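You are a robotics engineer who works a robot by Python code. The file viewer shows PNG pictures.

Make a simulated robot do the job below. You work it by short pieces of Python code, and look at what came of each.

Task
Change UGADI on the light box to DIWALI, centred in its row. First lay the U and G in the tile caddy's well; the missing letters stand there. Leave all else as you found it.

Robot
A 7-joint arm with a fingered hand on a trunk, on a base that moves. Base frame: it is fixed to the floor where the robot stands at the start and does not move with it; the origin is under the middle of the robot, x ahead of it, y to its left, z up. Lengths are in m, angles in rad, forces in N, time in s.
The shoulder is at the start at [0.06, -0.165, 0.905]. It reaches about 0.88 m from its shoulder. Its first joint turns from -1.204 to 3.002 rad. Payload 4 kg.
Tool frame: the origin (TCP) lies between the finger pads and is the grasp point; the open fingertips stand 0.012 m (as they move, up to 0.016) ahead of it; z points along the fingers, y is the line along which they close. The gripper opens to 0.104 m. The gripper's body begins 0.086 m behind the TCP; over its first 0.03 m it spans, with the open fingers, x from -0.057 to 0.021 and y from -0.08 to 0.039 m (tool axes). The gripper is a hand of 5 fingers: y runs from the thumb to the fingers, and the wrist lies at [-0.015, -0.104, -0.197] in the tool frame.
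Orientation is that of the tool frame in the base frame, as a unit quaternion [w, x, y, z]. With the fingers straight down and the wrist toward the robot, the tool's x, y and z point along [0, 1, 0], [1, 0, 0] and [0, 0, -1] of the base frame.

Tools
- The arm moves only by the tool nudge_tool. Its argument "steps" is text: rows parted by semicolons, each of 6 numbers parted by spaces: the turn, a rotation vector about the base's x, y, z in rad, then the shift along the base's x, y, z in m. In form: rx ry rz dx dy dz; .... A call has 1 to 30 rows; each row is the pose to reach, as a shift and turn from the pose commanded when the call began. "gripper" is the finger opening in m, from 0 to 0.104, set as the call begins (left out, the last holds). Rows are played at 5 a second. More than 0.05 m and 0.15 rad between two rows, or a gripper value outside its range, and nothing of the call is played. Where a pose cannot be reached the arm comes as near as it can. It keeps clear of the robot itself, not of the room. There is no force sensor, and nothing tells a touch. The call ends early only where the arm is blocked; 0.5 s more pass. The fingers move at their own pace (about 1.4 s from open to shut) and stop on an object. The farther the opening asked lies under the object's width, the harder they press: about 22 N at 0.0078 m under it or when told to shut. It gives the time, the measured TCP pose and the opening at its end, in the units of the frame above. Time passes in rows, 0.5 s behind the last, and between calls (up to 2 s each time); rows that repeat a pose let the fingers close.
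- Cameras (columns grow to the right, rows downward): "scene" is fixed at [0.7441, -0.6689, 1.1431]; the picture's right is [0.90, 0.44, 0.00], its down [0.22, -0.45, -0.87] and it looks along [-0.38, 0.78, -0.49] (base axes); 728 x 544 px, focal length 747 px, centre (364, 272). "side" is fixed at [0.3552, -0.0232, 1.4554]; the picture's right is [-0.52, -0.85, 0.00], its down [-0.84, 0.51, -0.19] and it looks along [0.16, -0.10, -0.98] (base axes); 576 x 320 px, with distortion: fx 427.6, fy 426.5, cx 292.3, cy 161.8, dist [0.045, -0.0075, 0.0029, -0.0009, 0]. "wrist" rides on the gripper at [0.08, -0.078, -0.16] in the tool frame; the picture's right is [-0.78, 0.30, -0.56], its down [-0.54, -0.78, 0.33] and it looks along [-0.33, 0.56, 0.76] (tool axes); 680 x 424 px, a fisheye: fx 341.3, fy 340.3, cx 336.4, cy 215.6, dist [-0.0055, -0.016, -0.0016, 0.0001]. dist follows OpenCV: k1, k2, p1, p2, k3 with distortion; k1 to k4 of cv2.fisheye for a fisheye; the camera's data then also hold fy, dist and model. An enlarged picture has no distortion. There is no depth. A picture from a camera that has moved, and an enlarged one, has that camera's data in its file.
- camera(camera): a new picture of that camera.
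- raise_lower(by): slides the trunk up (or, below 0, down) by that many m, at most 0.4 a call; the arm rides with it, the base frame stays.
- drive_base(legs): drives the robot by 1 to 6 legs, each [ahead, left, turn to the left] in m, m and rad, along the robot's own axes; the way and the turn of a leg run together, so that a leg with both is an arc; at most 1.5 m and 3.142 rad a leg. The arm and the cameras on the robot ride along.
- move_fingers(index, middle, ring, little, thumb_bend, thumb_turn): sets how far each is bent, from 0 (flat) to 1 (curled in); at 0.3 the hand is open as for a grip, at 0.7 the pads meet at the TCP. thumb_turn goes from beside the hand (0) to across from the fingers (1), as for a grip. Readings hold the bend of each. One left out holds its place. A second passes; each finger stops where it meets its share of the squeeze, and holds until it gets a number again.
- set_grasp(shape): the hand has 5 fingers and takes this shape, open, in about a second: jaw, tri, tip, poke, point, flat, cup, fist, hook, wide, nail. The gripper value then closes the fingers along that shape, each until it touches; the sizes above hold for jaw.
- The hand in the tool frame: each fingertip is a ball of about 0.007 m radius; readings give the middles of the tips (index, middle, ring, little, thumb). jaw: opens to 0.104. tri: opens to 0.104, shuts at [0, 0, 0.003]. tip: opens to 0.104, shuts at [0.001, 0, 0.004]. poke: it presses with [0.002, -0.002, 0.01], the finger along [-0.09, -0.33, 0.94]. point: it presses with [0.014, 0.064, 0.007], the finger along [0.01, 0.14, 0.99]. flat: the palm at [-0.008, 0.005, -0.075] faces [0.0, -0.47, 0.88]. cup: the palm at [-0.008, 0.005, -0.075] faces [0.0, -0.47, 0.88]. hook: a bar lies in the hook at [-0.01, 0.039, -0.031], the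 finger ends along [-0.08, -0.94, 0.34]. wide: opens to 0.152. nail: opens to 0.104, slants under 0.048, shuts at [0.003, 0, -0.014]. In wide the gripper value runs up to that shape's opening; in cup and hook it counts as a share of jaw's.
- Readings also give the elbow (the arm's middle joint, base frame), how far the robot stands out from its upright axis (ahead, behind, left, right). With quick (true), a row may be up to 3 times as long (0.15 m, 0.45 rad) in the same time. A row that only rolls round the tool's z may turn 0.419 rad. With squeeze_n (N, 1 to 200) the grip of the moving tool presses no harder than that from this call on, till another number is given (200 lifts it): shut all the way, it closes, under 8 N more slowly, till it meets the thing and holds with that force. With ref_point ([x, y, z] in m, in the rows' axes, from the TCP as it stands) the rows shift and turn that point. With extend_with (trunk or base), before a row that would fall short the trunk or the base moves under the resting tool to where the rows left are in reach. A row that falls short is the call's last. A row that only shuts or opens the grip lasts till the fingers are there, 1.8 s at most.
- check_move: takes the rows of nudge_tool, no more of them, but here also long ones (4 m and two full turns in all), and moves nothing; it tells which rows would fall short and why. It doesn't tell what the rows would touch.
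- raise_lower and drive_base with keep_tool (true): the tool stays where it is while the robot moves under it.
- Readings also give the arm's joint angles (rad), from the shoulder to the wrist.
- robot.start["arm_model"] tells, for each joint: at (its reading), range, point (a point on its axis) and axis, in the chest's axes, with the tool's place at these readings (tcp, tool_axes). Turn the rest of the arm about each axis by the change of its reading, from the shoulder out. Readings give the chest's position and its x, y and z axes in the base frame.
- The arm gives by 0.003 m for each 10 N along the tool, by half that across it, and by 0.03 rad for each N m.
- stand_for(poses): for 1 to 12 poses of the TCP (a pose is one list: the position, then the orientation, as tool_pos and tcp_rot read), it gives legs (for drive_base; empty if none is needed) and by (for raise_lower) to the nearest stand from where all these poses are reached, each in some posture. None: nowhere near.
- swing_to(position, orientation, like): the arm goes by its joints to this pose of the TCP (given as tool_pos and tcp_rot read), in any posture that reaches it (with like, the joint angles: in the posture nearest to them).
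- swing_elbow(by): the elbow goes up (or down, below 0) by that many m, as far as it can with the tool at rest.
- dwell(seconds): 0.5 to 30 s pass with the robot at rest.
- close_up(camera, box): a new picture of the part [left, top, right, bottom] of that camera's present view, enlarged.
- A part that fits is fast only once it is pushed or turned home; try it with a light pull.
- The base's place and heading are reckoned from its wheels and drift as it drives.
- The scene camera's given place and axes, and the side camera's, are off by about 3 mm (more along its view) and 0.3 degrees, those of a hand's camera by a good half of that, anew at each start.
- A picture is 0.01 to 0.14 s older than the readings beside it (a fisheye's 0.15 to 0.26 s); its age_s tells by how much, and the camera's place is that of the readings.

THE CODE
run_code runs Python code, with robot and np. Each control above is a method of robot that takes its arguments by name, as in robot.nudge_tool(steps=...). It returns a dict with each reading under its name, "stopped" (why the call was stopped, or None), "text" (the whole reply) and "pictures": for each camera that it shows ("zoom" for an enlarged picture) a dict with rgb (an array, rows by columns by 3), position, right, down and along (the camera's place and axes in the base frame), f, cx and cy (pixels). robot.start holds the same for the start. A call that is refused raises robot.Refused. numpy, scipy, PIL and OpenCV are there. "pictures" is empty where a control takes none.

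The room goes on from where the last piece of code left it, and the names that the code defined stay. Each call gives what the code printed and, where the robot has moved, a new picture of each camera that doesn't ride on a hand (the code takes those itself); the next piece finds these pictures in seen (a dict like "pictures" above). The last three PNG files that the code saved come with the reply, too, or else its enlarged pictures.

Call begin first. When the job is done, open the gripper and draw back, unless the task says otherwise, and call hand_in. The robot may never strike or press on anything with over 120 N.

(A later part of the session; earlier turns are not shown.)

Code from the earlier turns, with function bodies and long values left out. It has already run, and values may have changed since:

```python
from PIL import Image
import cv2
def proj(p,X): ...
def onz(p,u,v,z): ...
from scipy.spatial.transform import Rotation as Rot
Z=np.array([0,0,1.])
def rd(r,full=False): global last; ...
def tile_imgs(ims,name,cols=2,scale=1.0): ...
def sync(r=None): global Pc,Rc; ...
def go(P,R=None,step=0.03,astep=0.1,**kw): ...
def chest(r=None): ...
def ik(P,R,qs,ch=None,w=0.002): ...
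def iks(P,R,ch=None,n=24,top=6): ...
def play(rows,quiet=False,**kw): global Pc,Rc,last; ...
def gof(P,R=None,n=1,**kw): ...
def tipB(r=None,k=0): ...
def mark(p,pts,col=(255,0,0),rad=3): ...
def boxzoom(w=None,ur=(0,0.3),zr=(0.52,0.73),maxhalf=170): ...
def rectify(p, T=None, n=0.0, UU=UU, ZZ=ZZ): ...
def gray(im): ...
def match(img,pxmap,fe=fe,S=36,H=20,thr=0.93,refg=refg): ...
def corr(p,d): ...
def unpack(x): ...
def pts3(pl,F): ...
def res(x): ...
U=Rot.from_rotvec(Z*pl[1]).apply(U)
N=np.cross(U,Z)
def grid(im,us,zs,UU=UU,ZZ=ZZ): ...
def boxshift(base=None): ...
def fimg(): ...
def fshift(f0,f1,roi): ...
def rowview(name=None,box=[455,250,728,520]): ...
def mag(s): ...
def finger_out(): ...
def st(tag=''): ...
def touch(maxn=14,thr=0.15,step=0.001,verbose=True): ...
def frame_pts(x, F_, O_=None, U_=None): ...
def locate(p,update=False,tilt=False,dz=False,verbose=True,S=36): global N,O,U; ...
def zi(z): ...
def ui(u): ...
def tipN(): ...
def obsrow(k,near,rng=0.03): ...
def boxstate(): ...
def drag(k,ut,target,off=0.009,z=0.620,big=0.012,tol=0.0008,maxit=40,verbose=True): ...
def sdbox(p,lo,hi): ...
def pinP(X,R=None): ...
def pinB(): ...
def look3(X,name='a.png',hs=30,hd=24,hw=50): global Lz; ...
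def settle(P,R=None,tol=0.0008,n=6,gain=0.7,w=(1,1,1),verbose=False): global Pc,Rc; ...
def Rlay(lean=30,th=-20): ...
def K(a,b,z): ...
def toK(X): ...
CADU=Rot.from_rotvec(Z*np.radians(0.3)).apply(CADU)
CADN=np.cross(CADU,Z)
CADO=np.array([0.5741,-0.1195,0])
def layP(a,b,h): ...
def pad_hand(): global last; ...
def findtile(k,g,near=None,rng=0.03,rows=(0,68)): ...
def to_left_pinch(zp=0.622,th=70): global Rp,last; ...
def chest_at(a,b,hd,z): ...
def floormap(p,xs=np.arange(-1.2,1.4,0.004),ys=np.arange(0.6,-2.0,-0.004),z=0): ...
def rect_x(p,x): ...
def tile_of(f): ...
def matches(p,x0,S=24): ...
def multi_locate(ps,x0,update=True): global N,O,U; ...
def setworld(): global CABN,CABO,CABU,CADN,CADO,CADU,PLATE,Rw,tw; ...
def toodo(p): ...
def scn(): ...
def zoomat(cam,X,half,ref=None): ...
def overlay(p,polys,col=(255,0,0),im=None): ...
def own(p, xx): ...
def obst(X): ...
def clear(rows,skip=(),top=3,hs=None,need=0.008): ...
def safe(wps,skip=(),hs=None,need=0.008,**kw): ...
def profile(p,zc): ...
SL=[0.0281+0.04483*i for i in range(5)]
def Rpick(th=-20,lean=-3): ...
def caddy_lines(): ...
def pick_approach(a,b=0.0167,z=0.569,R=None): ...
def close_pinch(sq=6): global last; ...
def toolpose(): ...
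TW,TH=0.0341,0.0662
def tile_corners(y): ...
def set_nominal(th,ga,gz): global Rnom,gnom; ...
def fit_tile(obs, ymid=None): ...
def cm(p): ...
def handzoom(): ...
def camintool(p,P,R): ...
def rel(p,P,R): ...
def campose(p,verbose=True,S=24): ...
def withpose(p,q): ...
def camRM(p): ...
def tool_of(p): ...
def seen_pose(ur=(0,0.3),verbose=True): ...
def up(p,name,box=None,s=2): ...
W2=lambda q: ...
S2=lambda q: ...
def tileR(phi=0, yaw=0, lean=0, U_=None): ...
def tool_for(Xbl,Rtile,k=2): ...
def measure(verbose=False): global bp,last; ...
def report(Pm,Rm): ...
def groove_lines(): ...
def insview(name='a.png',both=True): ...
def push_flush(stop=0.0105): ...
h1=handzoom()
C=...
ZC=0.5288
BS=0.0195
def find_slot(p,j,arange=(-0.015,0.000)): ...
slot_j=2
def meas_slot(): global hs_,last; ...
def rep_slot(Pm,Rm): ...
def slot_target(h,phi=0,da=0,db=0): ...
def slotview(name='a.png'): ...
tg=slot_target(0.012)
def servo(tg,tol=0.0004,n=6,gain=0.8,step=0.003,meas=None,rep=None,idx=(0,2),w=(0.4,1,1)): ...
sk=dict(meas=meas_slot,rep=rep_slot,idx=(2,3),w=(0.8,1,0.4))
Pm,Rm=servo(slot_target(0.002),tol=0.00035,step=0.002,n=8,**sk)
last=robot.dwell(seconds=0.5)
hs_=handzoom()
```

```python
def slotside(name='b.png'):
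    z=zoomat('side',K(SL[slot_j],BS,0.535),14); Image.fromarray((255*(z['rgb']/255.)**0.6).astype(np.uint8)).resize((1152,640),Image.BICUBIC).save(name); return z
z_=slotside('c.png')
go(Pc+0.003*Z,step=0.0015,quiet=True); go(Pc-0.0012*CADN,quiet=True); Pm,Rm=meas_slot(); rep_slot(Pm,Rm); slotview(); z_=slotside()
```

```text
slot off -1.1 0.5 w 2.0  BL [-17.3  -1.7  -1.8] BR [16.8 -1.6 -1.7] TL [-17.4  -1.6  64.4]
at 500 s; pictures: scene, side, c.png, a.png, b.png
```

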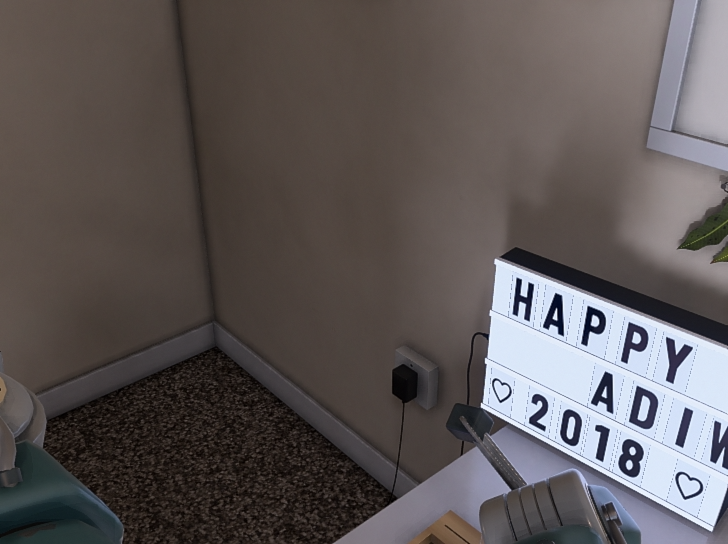

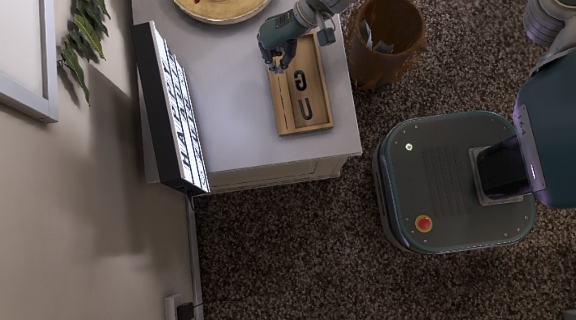

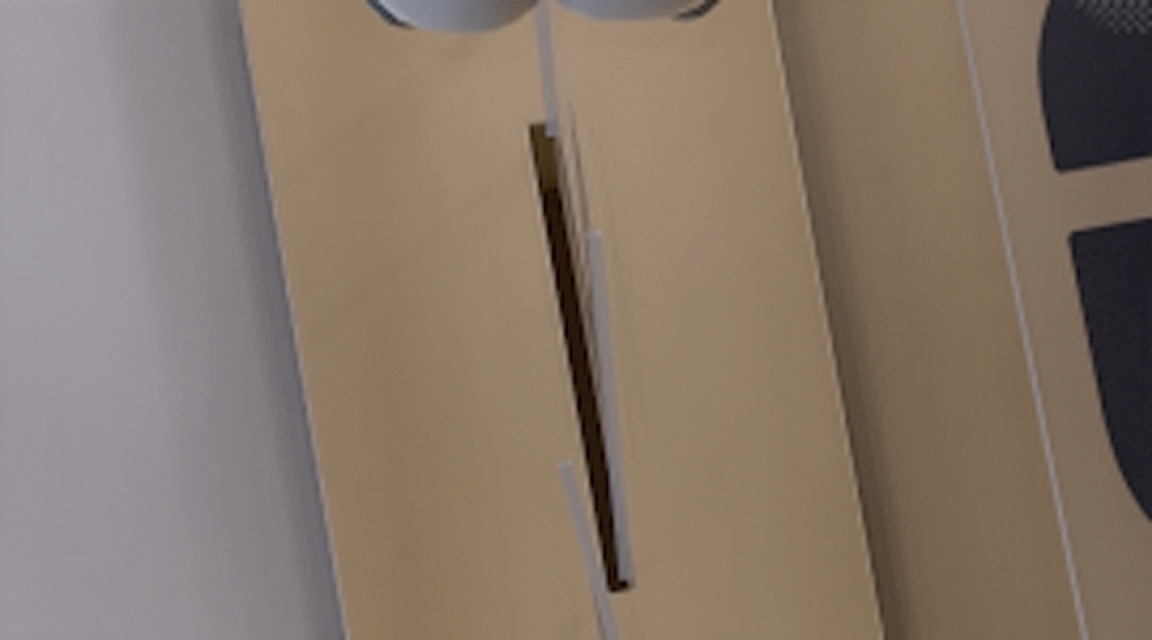

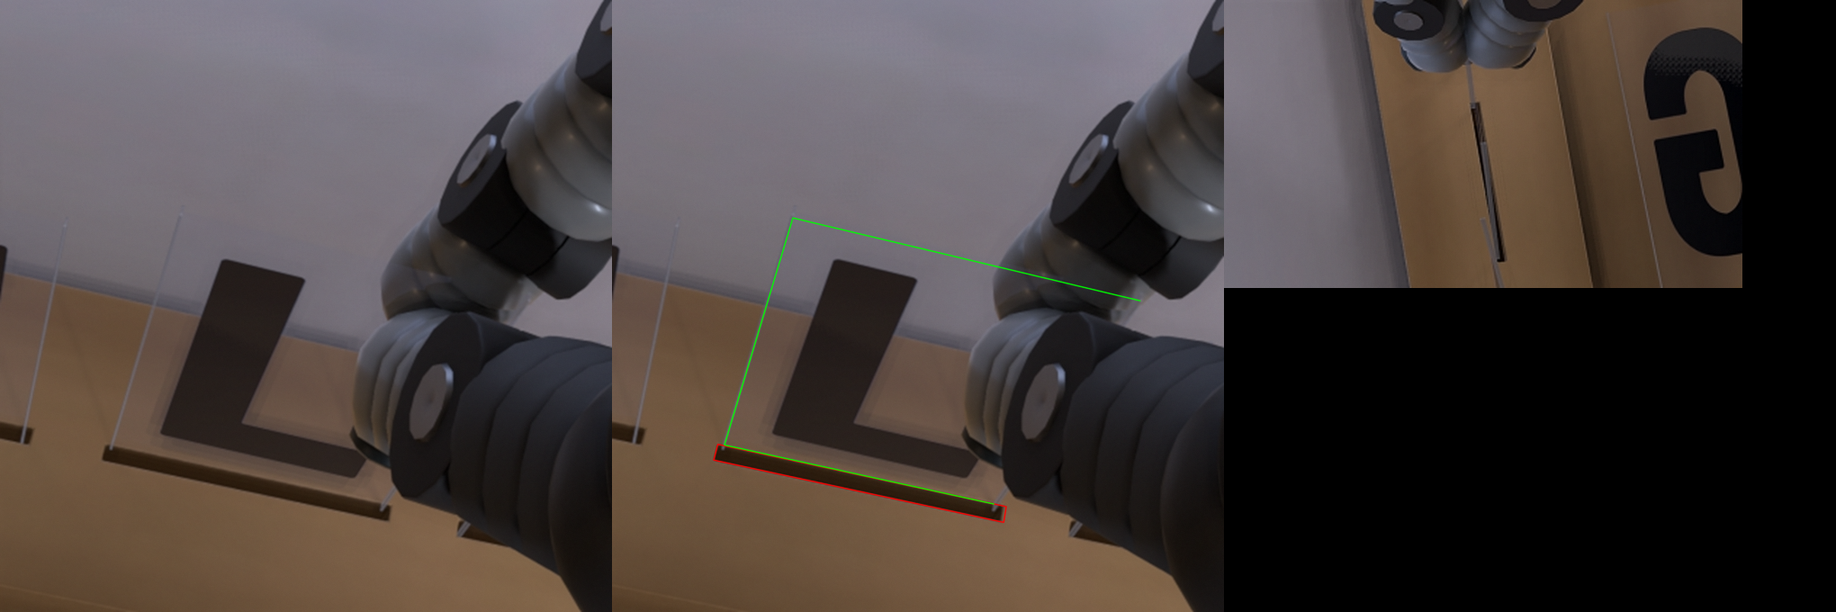

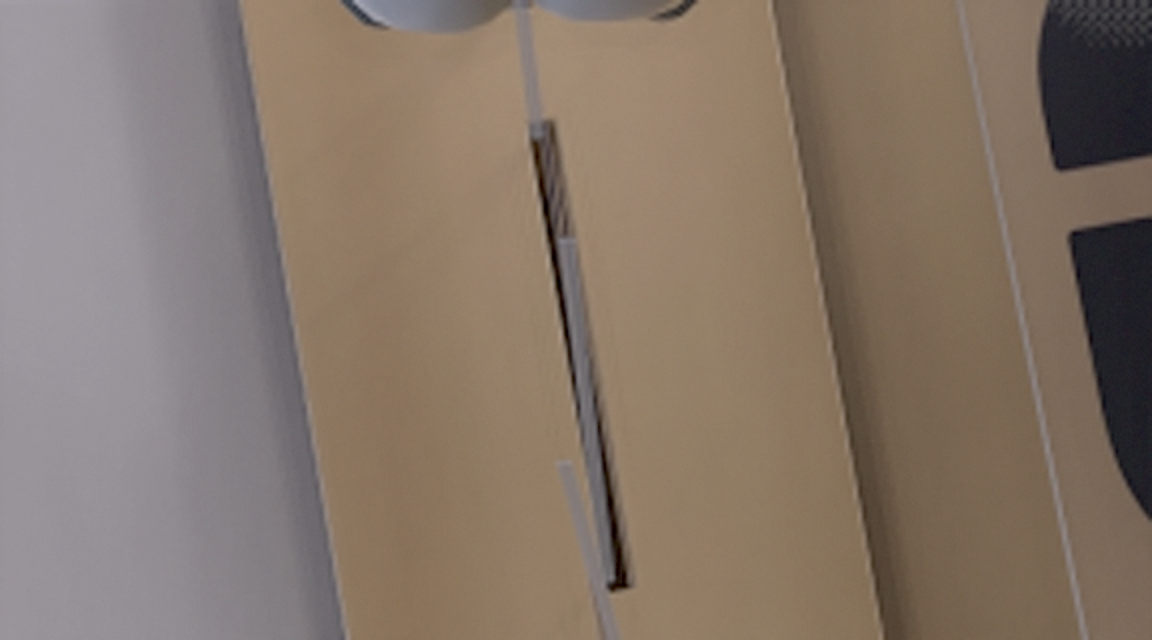

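```python
go(Pc+0.0006*CADN,quiet=True); Pm,Rm=meas_slot(); rep_slot(Pm,Rm); slotview(); z_=slotside()
```

```text
slot off -1.1 0.6 w 2.0  BL [-17.1  -1.7  -1.9] BR [17.  -1.6 -1.8] TL [-17.3  -1.7  64.3]
at 501 s; pictures: scene, side, a.png, b.png
```

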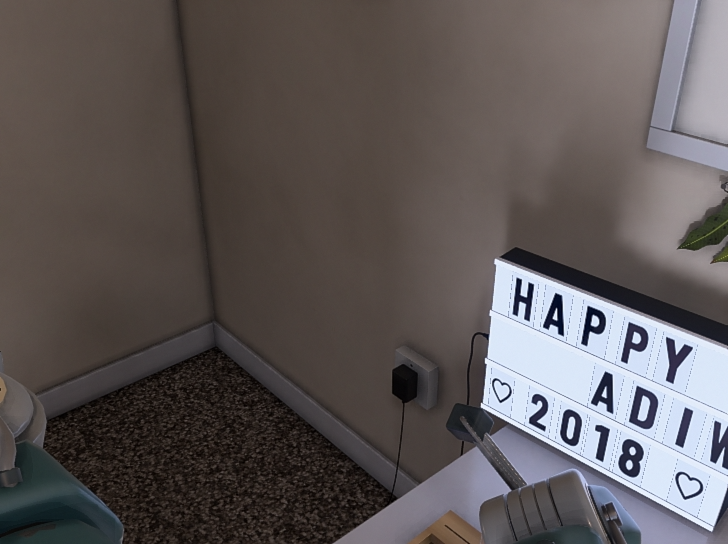

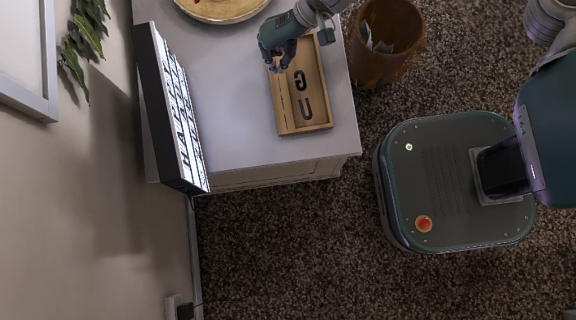

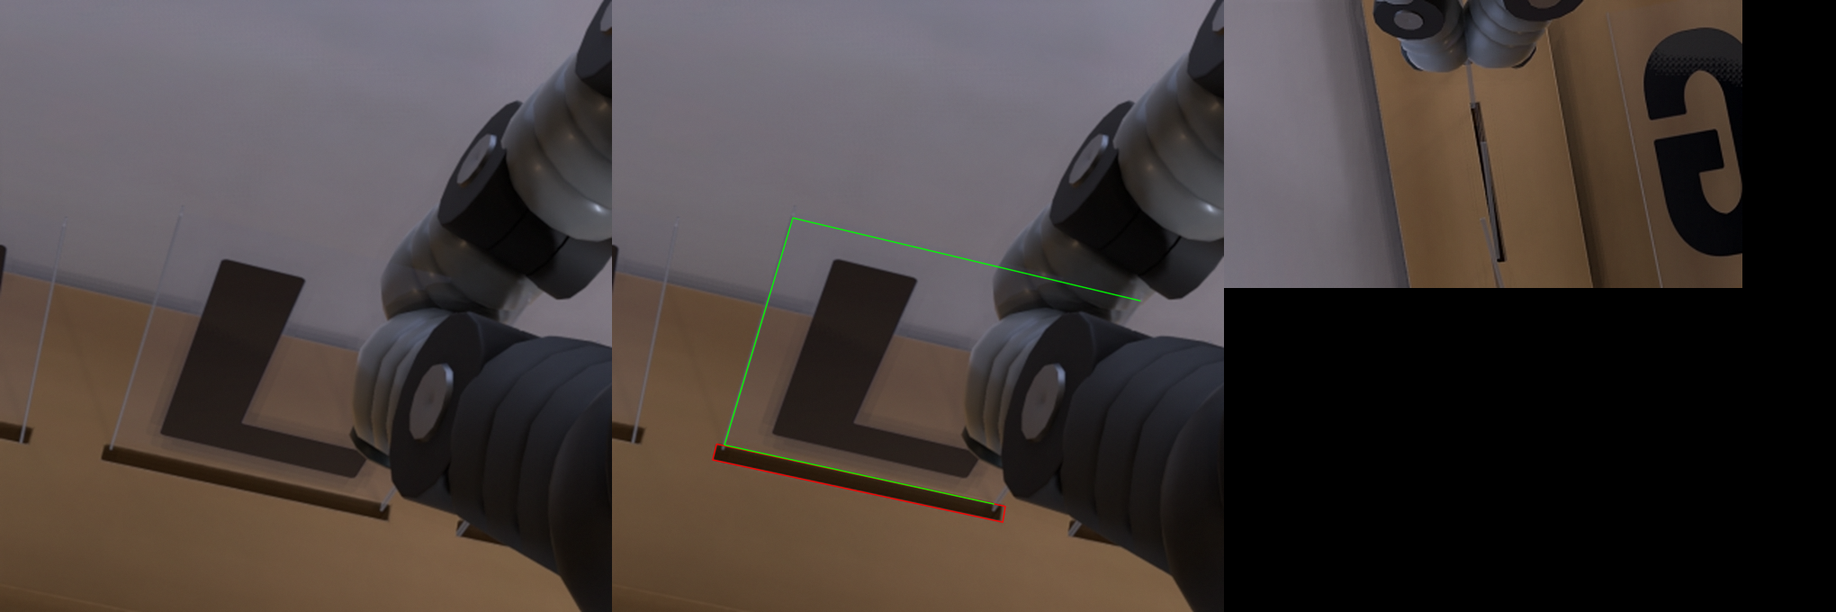

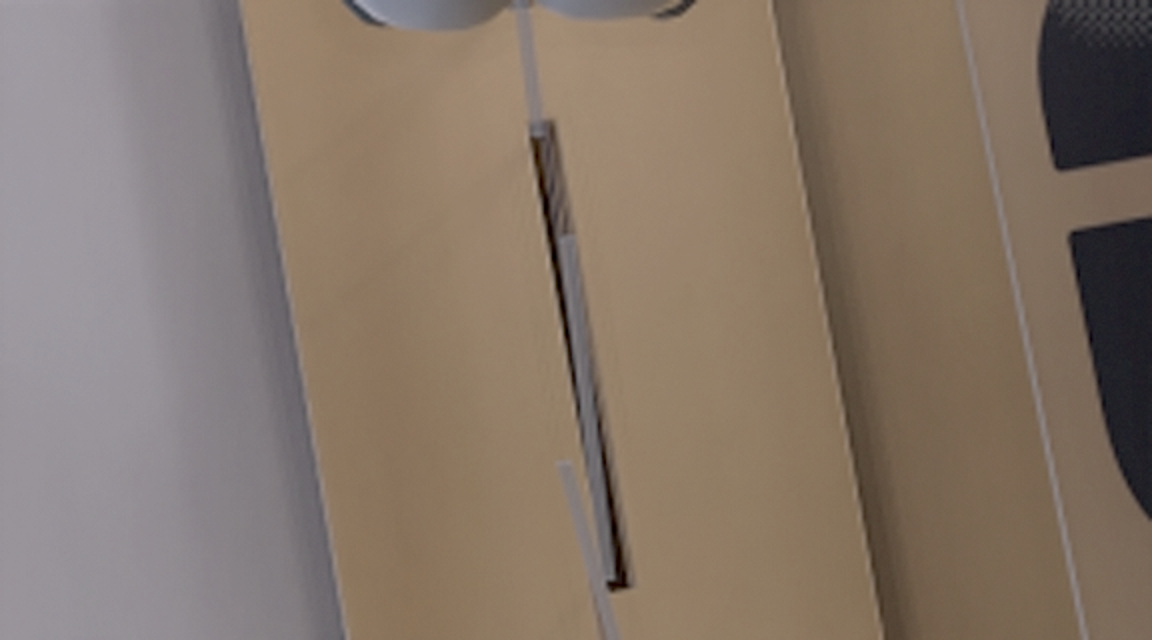

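```python
def apparent():
    # where BL appears on the caddy's top plane, relative to the slot's middle
    Pm,Rm=tool_of(hs_); q=proj(hs_,Pm+Rm@(C[2]+C[3])/2)[0]; return (toK(onz(hs_,*q,ZC+CADO[2]))-[SL[slot_j],BS,ZC])*1e3
a0_=apparent(); print(a0_)
for i in range(5):
    go(Pc+0.0004*CADN,quiet=True); meas_slot(); a_=apparent(); print(a_)
    if a_[1]-a0_[1]>0.45: break
slotview(); z_=slotside()
```

```text
[-0.2553 -1.0378  0.    ]
  slot off -1.1 0.6 w 2.0[-0.1569 -0.7514  0.    ]
  slot off 0.5 -0.5 w 1.9[0.0315 0.8659 0.    ]
at 503 s; pictures: scene, side, a.png, b.png
```

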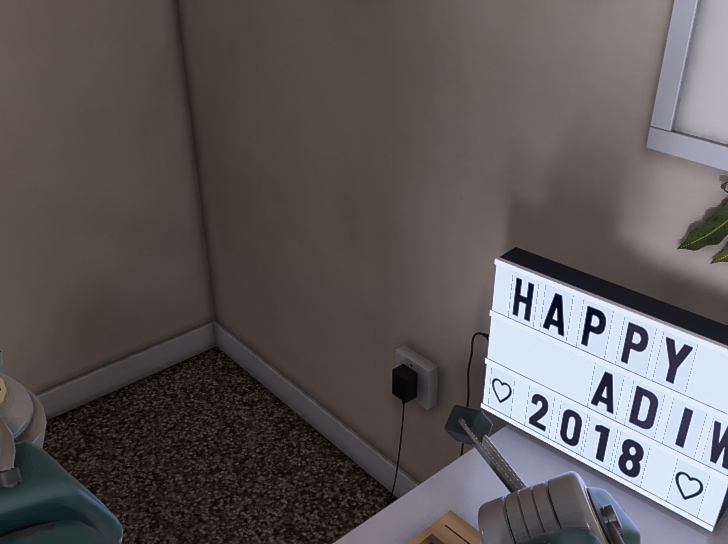

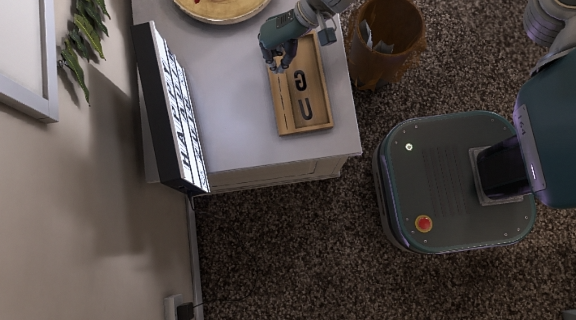

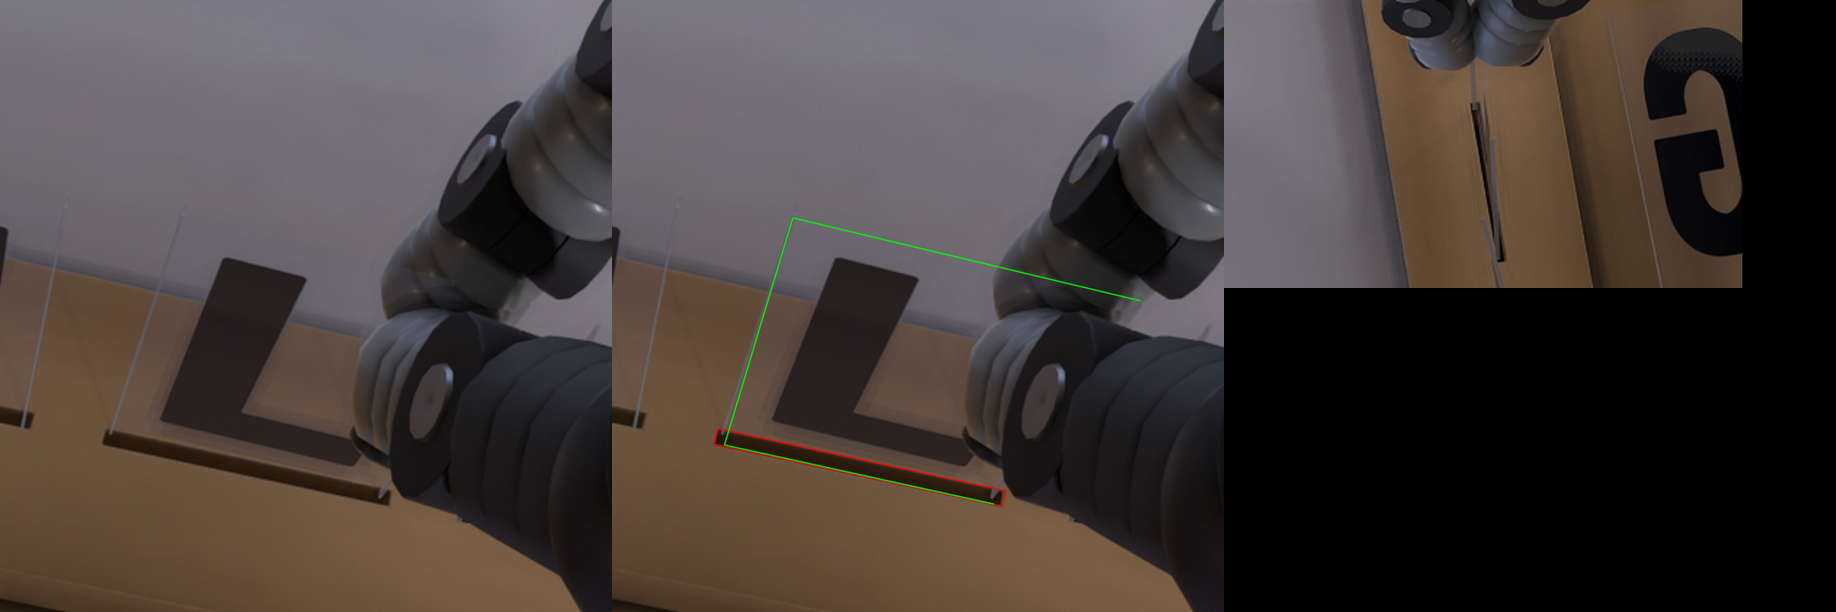

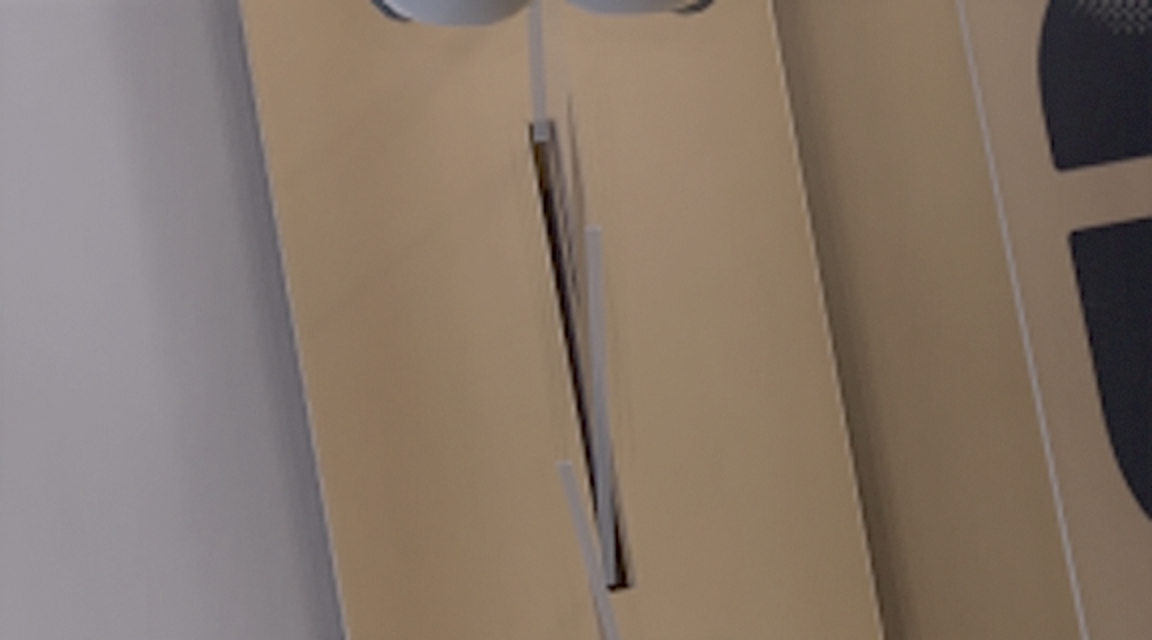

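```python
ims=[]
for i in range(3):
    go(Pc+0.0006*Z,quiet=True); meas_slot(); print(apparent(),toK(tool_of(hs_)[0])[2])
    z=zoomat('side',K(SL[slot_j],BS,0.535),14); ims.append(np.vstack([cv2.resize(hs_['rgb'][400:620,80:480],(576,317)),(255*(z['rgb']/255.)**0.6).astype(np.uint8)]))
tile_imgs(ims,'a.png',3)
```

```text
slot off 0.5 -0.4 w 2.0[0.1465 0.8388 0.    ] 0.5836340884269263
  slot off -0.9 -0.8 w 1.9[0.3292 0.8325 0.    ] 0.5846896462187335
  slot off 0.1 0.2 w 2.0[0.5609 0.7279 0.    ] 0.5855107679353386
at 506 s; pictures: scene, side, a.png
```

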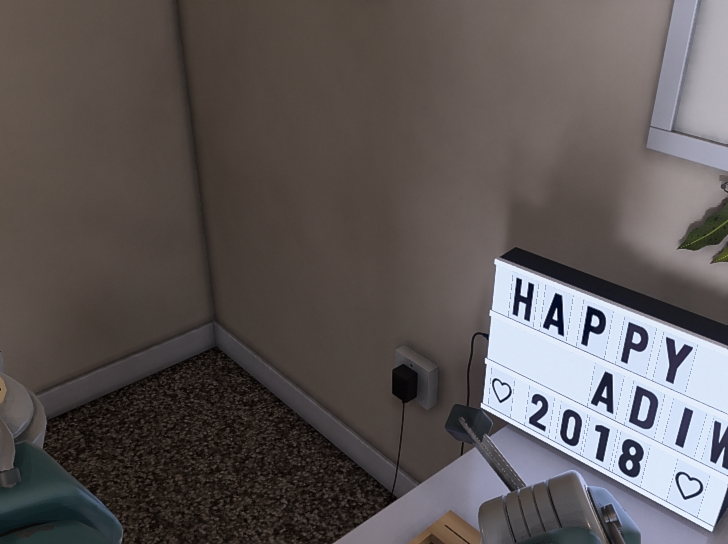

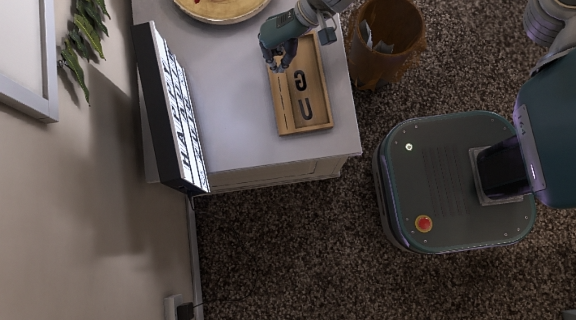

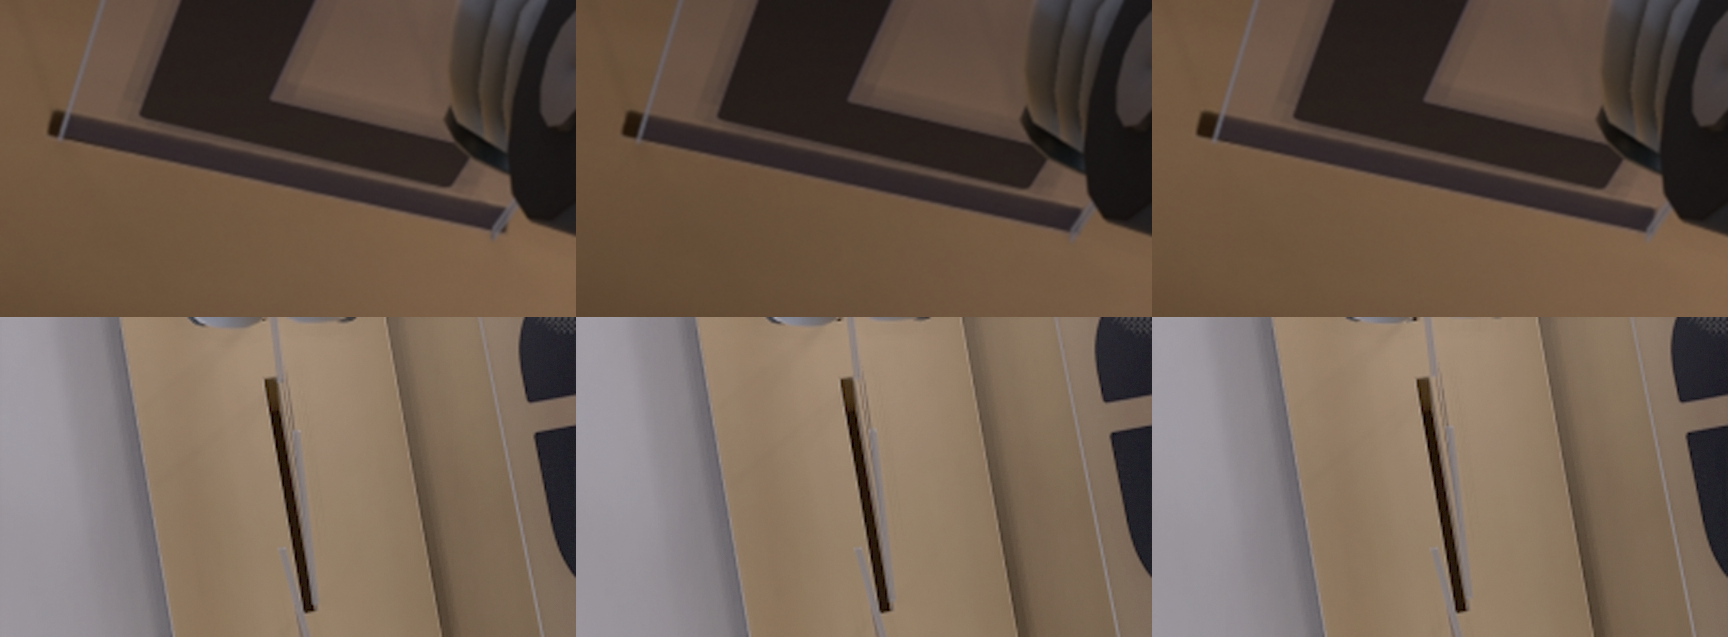

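```python
import inspect
Pm,Rm=meas_slot(); rep_slot(Pm,Rm); print(apparent()); slotview('a.png'); z=slotside('b.png'); rd(last,True); print(Pc-np.array(last['tool_pos']))
```

```text
slot off 0.0 0.2 w 2.0  BL [-16.4   0.7   0.2] BR [17.7  0.8  0.3] TL [-16.6   0.8  66.4]
[0.6415 0.6795 0.    ]
t=506.2 pos=[0.6841, -0.1701, 0.5861] B=[0.2153 0.2124 0.586 ] gap=0.0001 stopped=None
 bend=[0.69, 1.0, 1.0, 1.0, 0.7, 1.0] tips=[[0.002, 0.0045, 0.0046], [-0.0089, -0.0033, -0.0594], [-0.0248, -0.0038, -0.0647], [-0.0368, -0.0053, -0.0696], [0.0018, -0.0057, 0.0032]]
 q=[1.229, 1.466, -1.623, 2.128, 0.808, -0.62, 1.278] elbow=[0.7775, -0.6012, 0.8668] base=[0.273, -0.5211, 1.195] chest=[0.2739, -0.5195, 0.8869]
[-0.0022  0.0004 -0.0008]
at 506 s; pictures: scene, side, a.png, b.png
```

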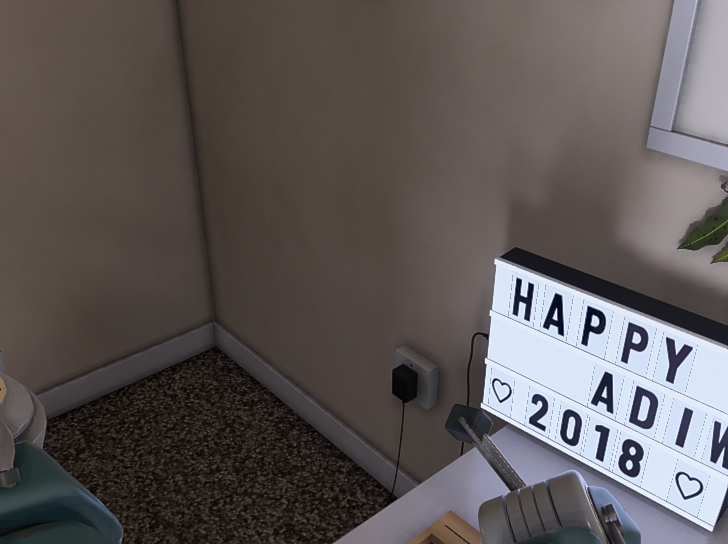

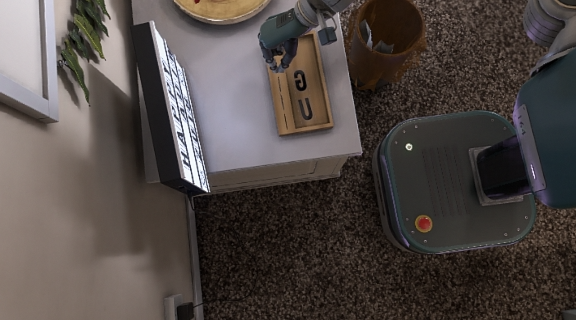

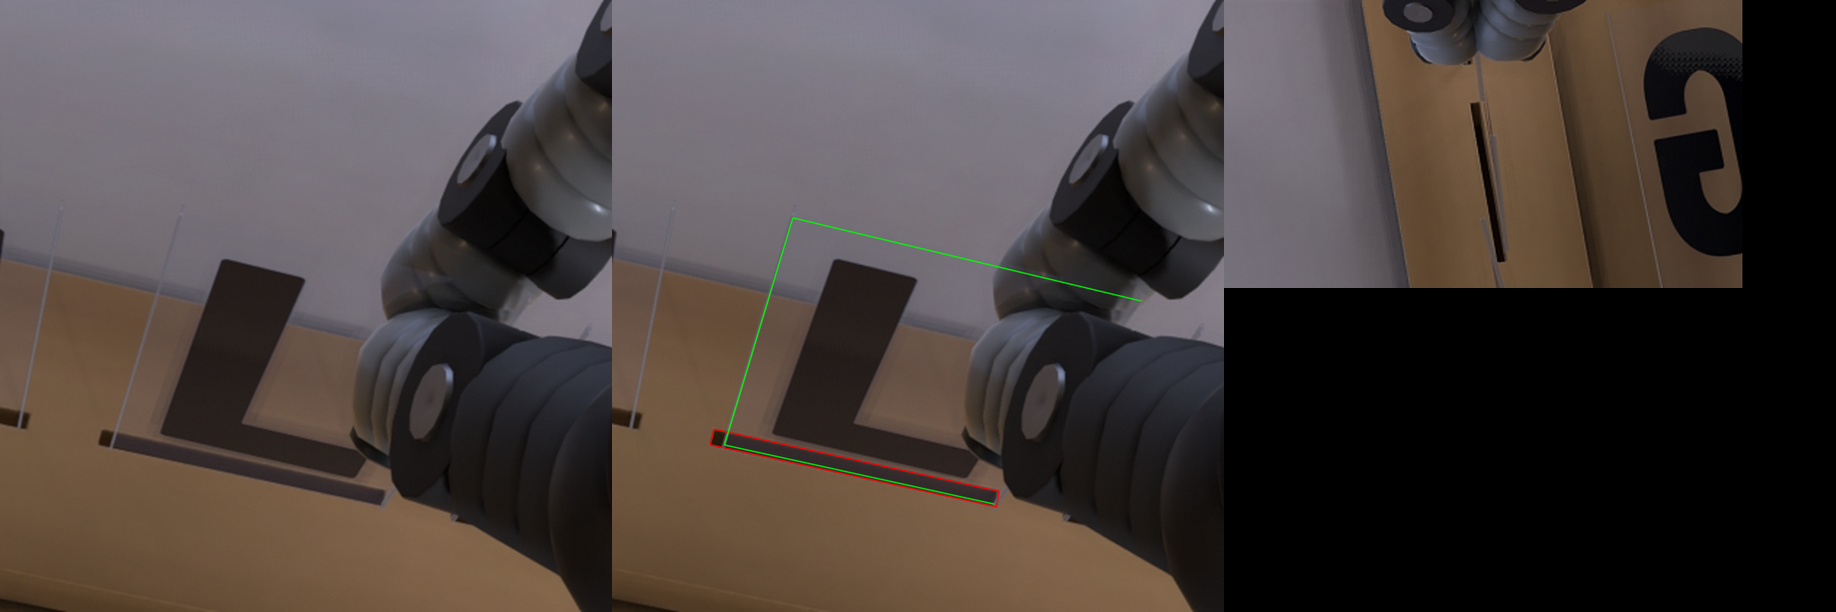

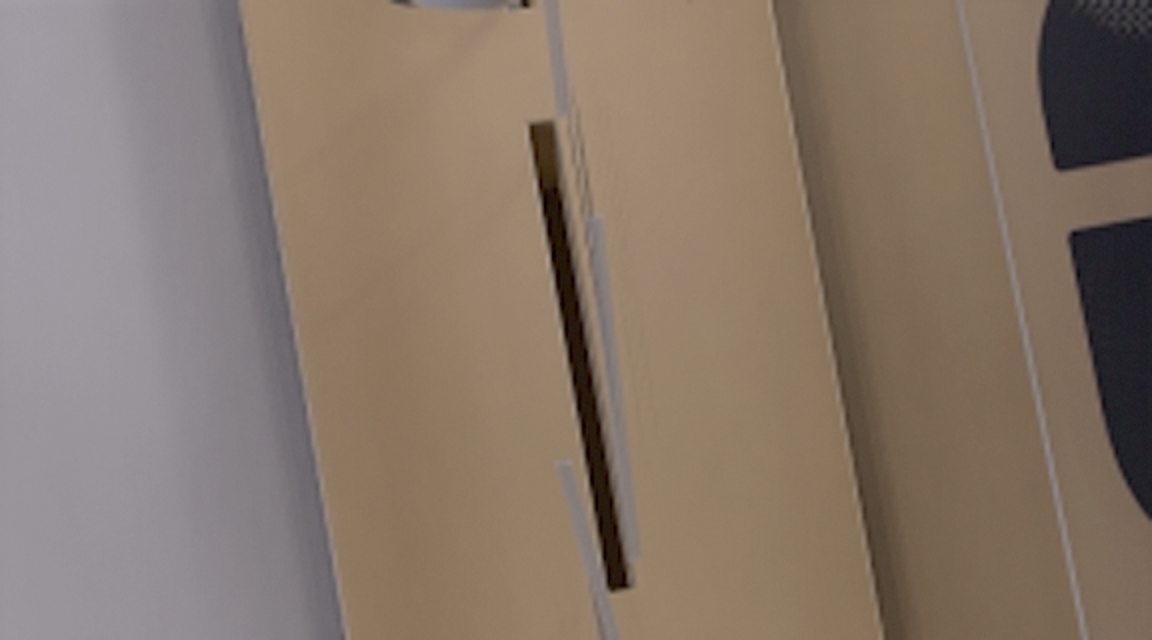

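```python
def sideb(show=None):
    z=zoomat('side',K(SL[slot_j],BS,0.535),14); g=z['rgb'].astype(float); return z
go(Pc-0.0008*CADN-0.0004*CADU,quiet=True); Pm,Rm=meas_slot(); rep_slot(Pm,Rm); print(apparent()); z=slotside('b.png')
```

```text
slot off 0.7 -0.0 w 2.0  BL [-16.4  -0.8   0.1] BR [17.7 -0.7  0.2] TL [-16.7  -0.8  66.3]
[ 0.6457 -0.8401  0.    ]
at 507 s; pictures: scene, side, b.png
```

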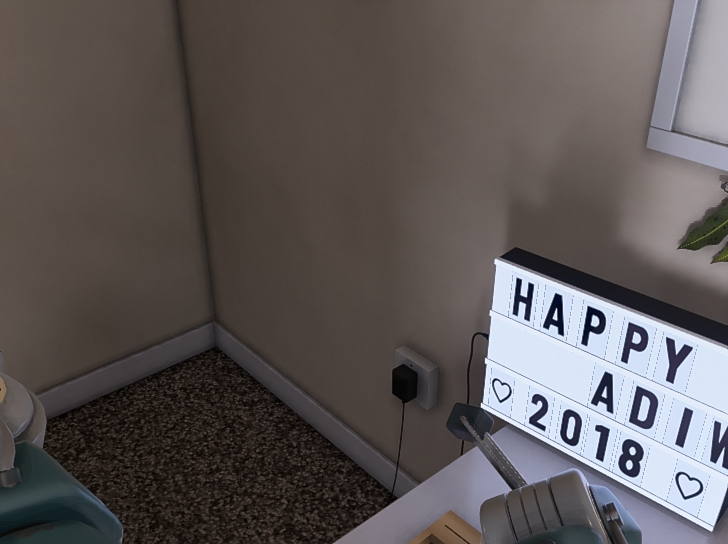

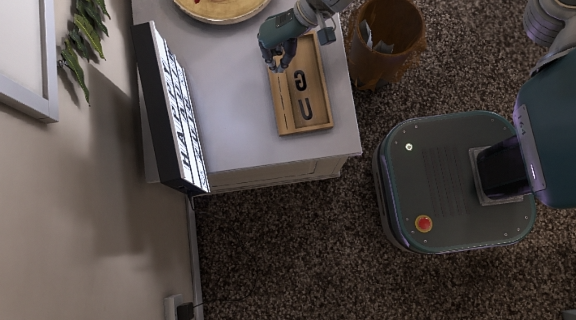

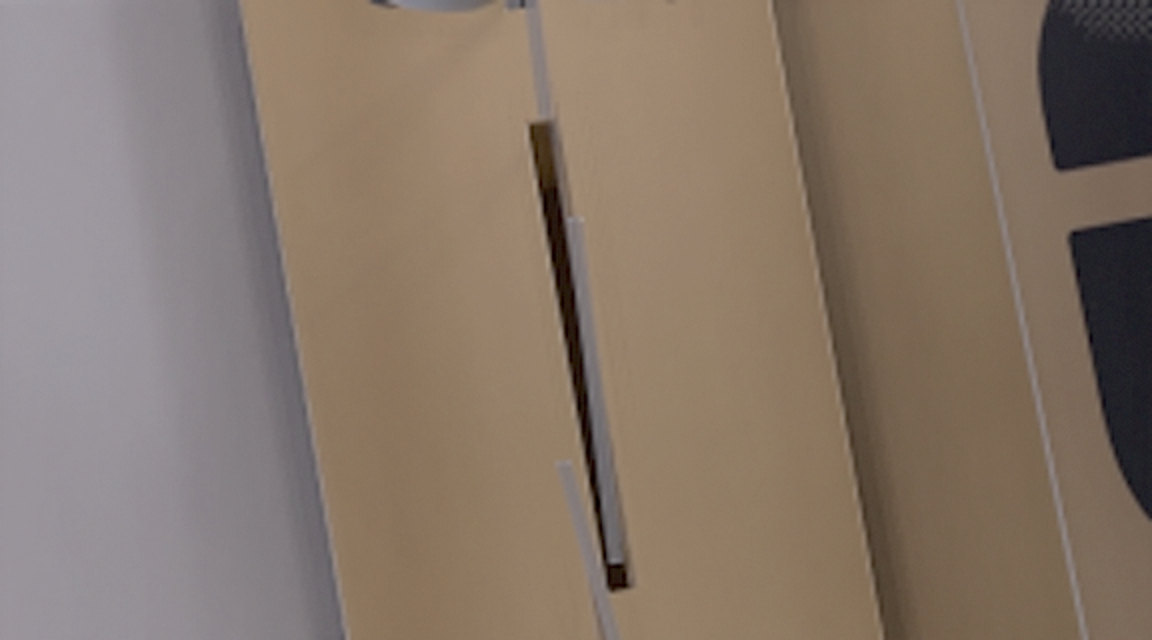

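```python
go(Pc-0.0005*CADU-0.0005*Z,quiet=True); Pm,Rm=meas_slot(); rep_slot(Pm,Rm); print(apparent()); z=slotside('a.png')
go(Pc-0.001*Z,quiet=True); Pm,Rm=meas_slot(); rep_slot(Pm,Rm); print(apparent()); z=slotside('b.png')
```

```text
slot off -1.0 -0.4 w 2.0  BL [-17.2  -1.3  -1.5] BR [16.9 -1.1 -1.4] TL [-17.3  -1.3  64.7]
[-0.2578 -0.7065  0.    ]
  slot off -0.5 -0.6 w 1.9  BL [-18.2  -0.2  -1.7] BR [15.9 -0.1 -1.7] TL [-18.2  -0.   64.5]
[-1.2639  0.4135  0.    ]
at 509 s; pictures: scene, side, a.png, b.png
```

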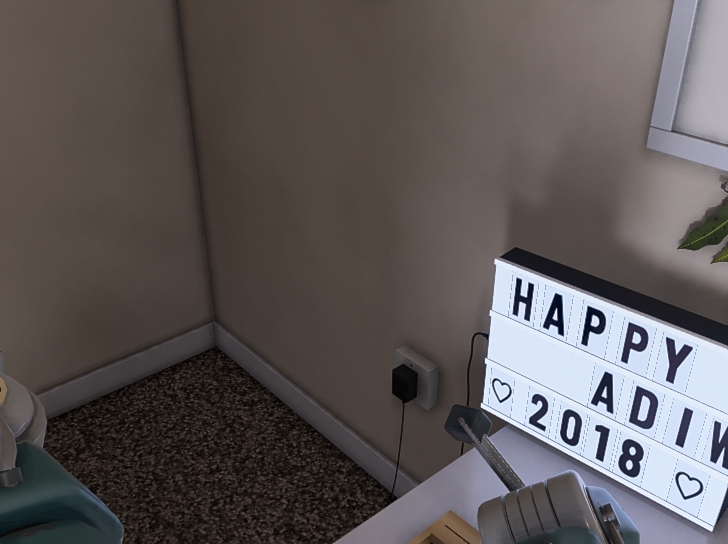

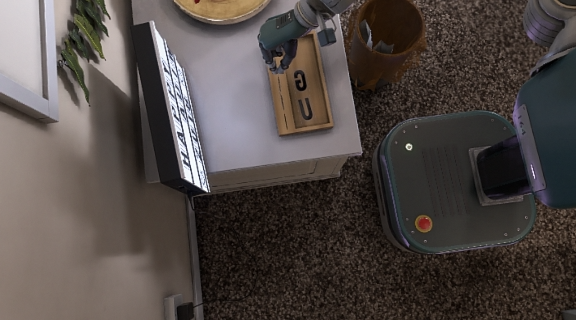

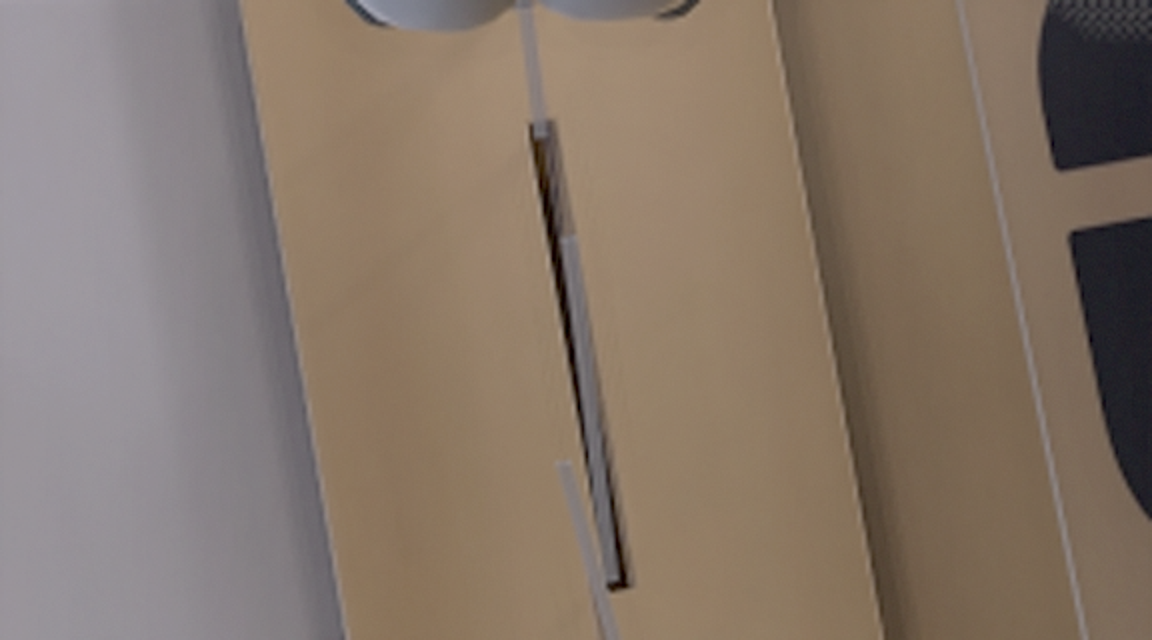

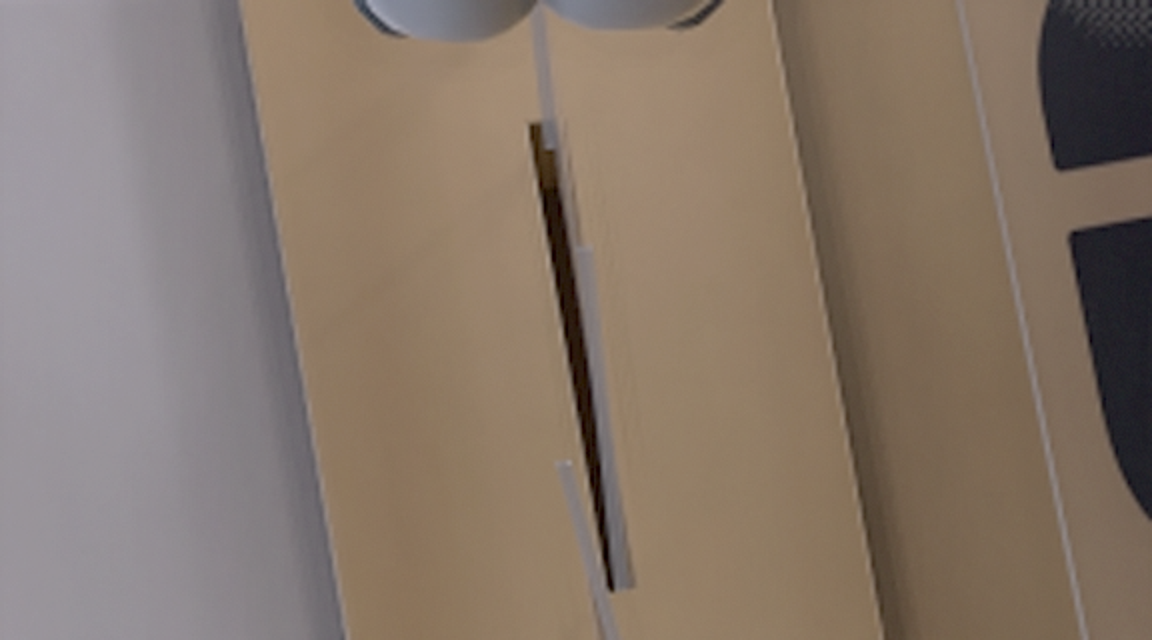

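```python
slotview('a.png')
go(Pc+0.0006*CADU,quiet=True); Pm,Rm=meas_slot(); rep_slot(Pm,Rm); print(apparent()); z=slotside('b.png'); slotview('c.png')
```

```text
slot off 0.0 1.3 w 1.9  BL [-16.9  -1.5  -2.8] BR [17.2 -1.3 -2.7] TL [-17.   -1.5  63.4]
[-0.1137 -0.4476  0.    ]
at 510 s; pictures: scene, side, a.png, b.png, c.png
```

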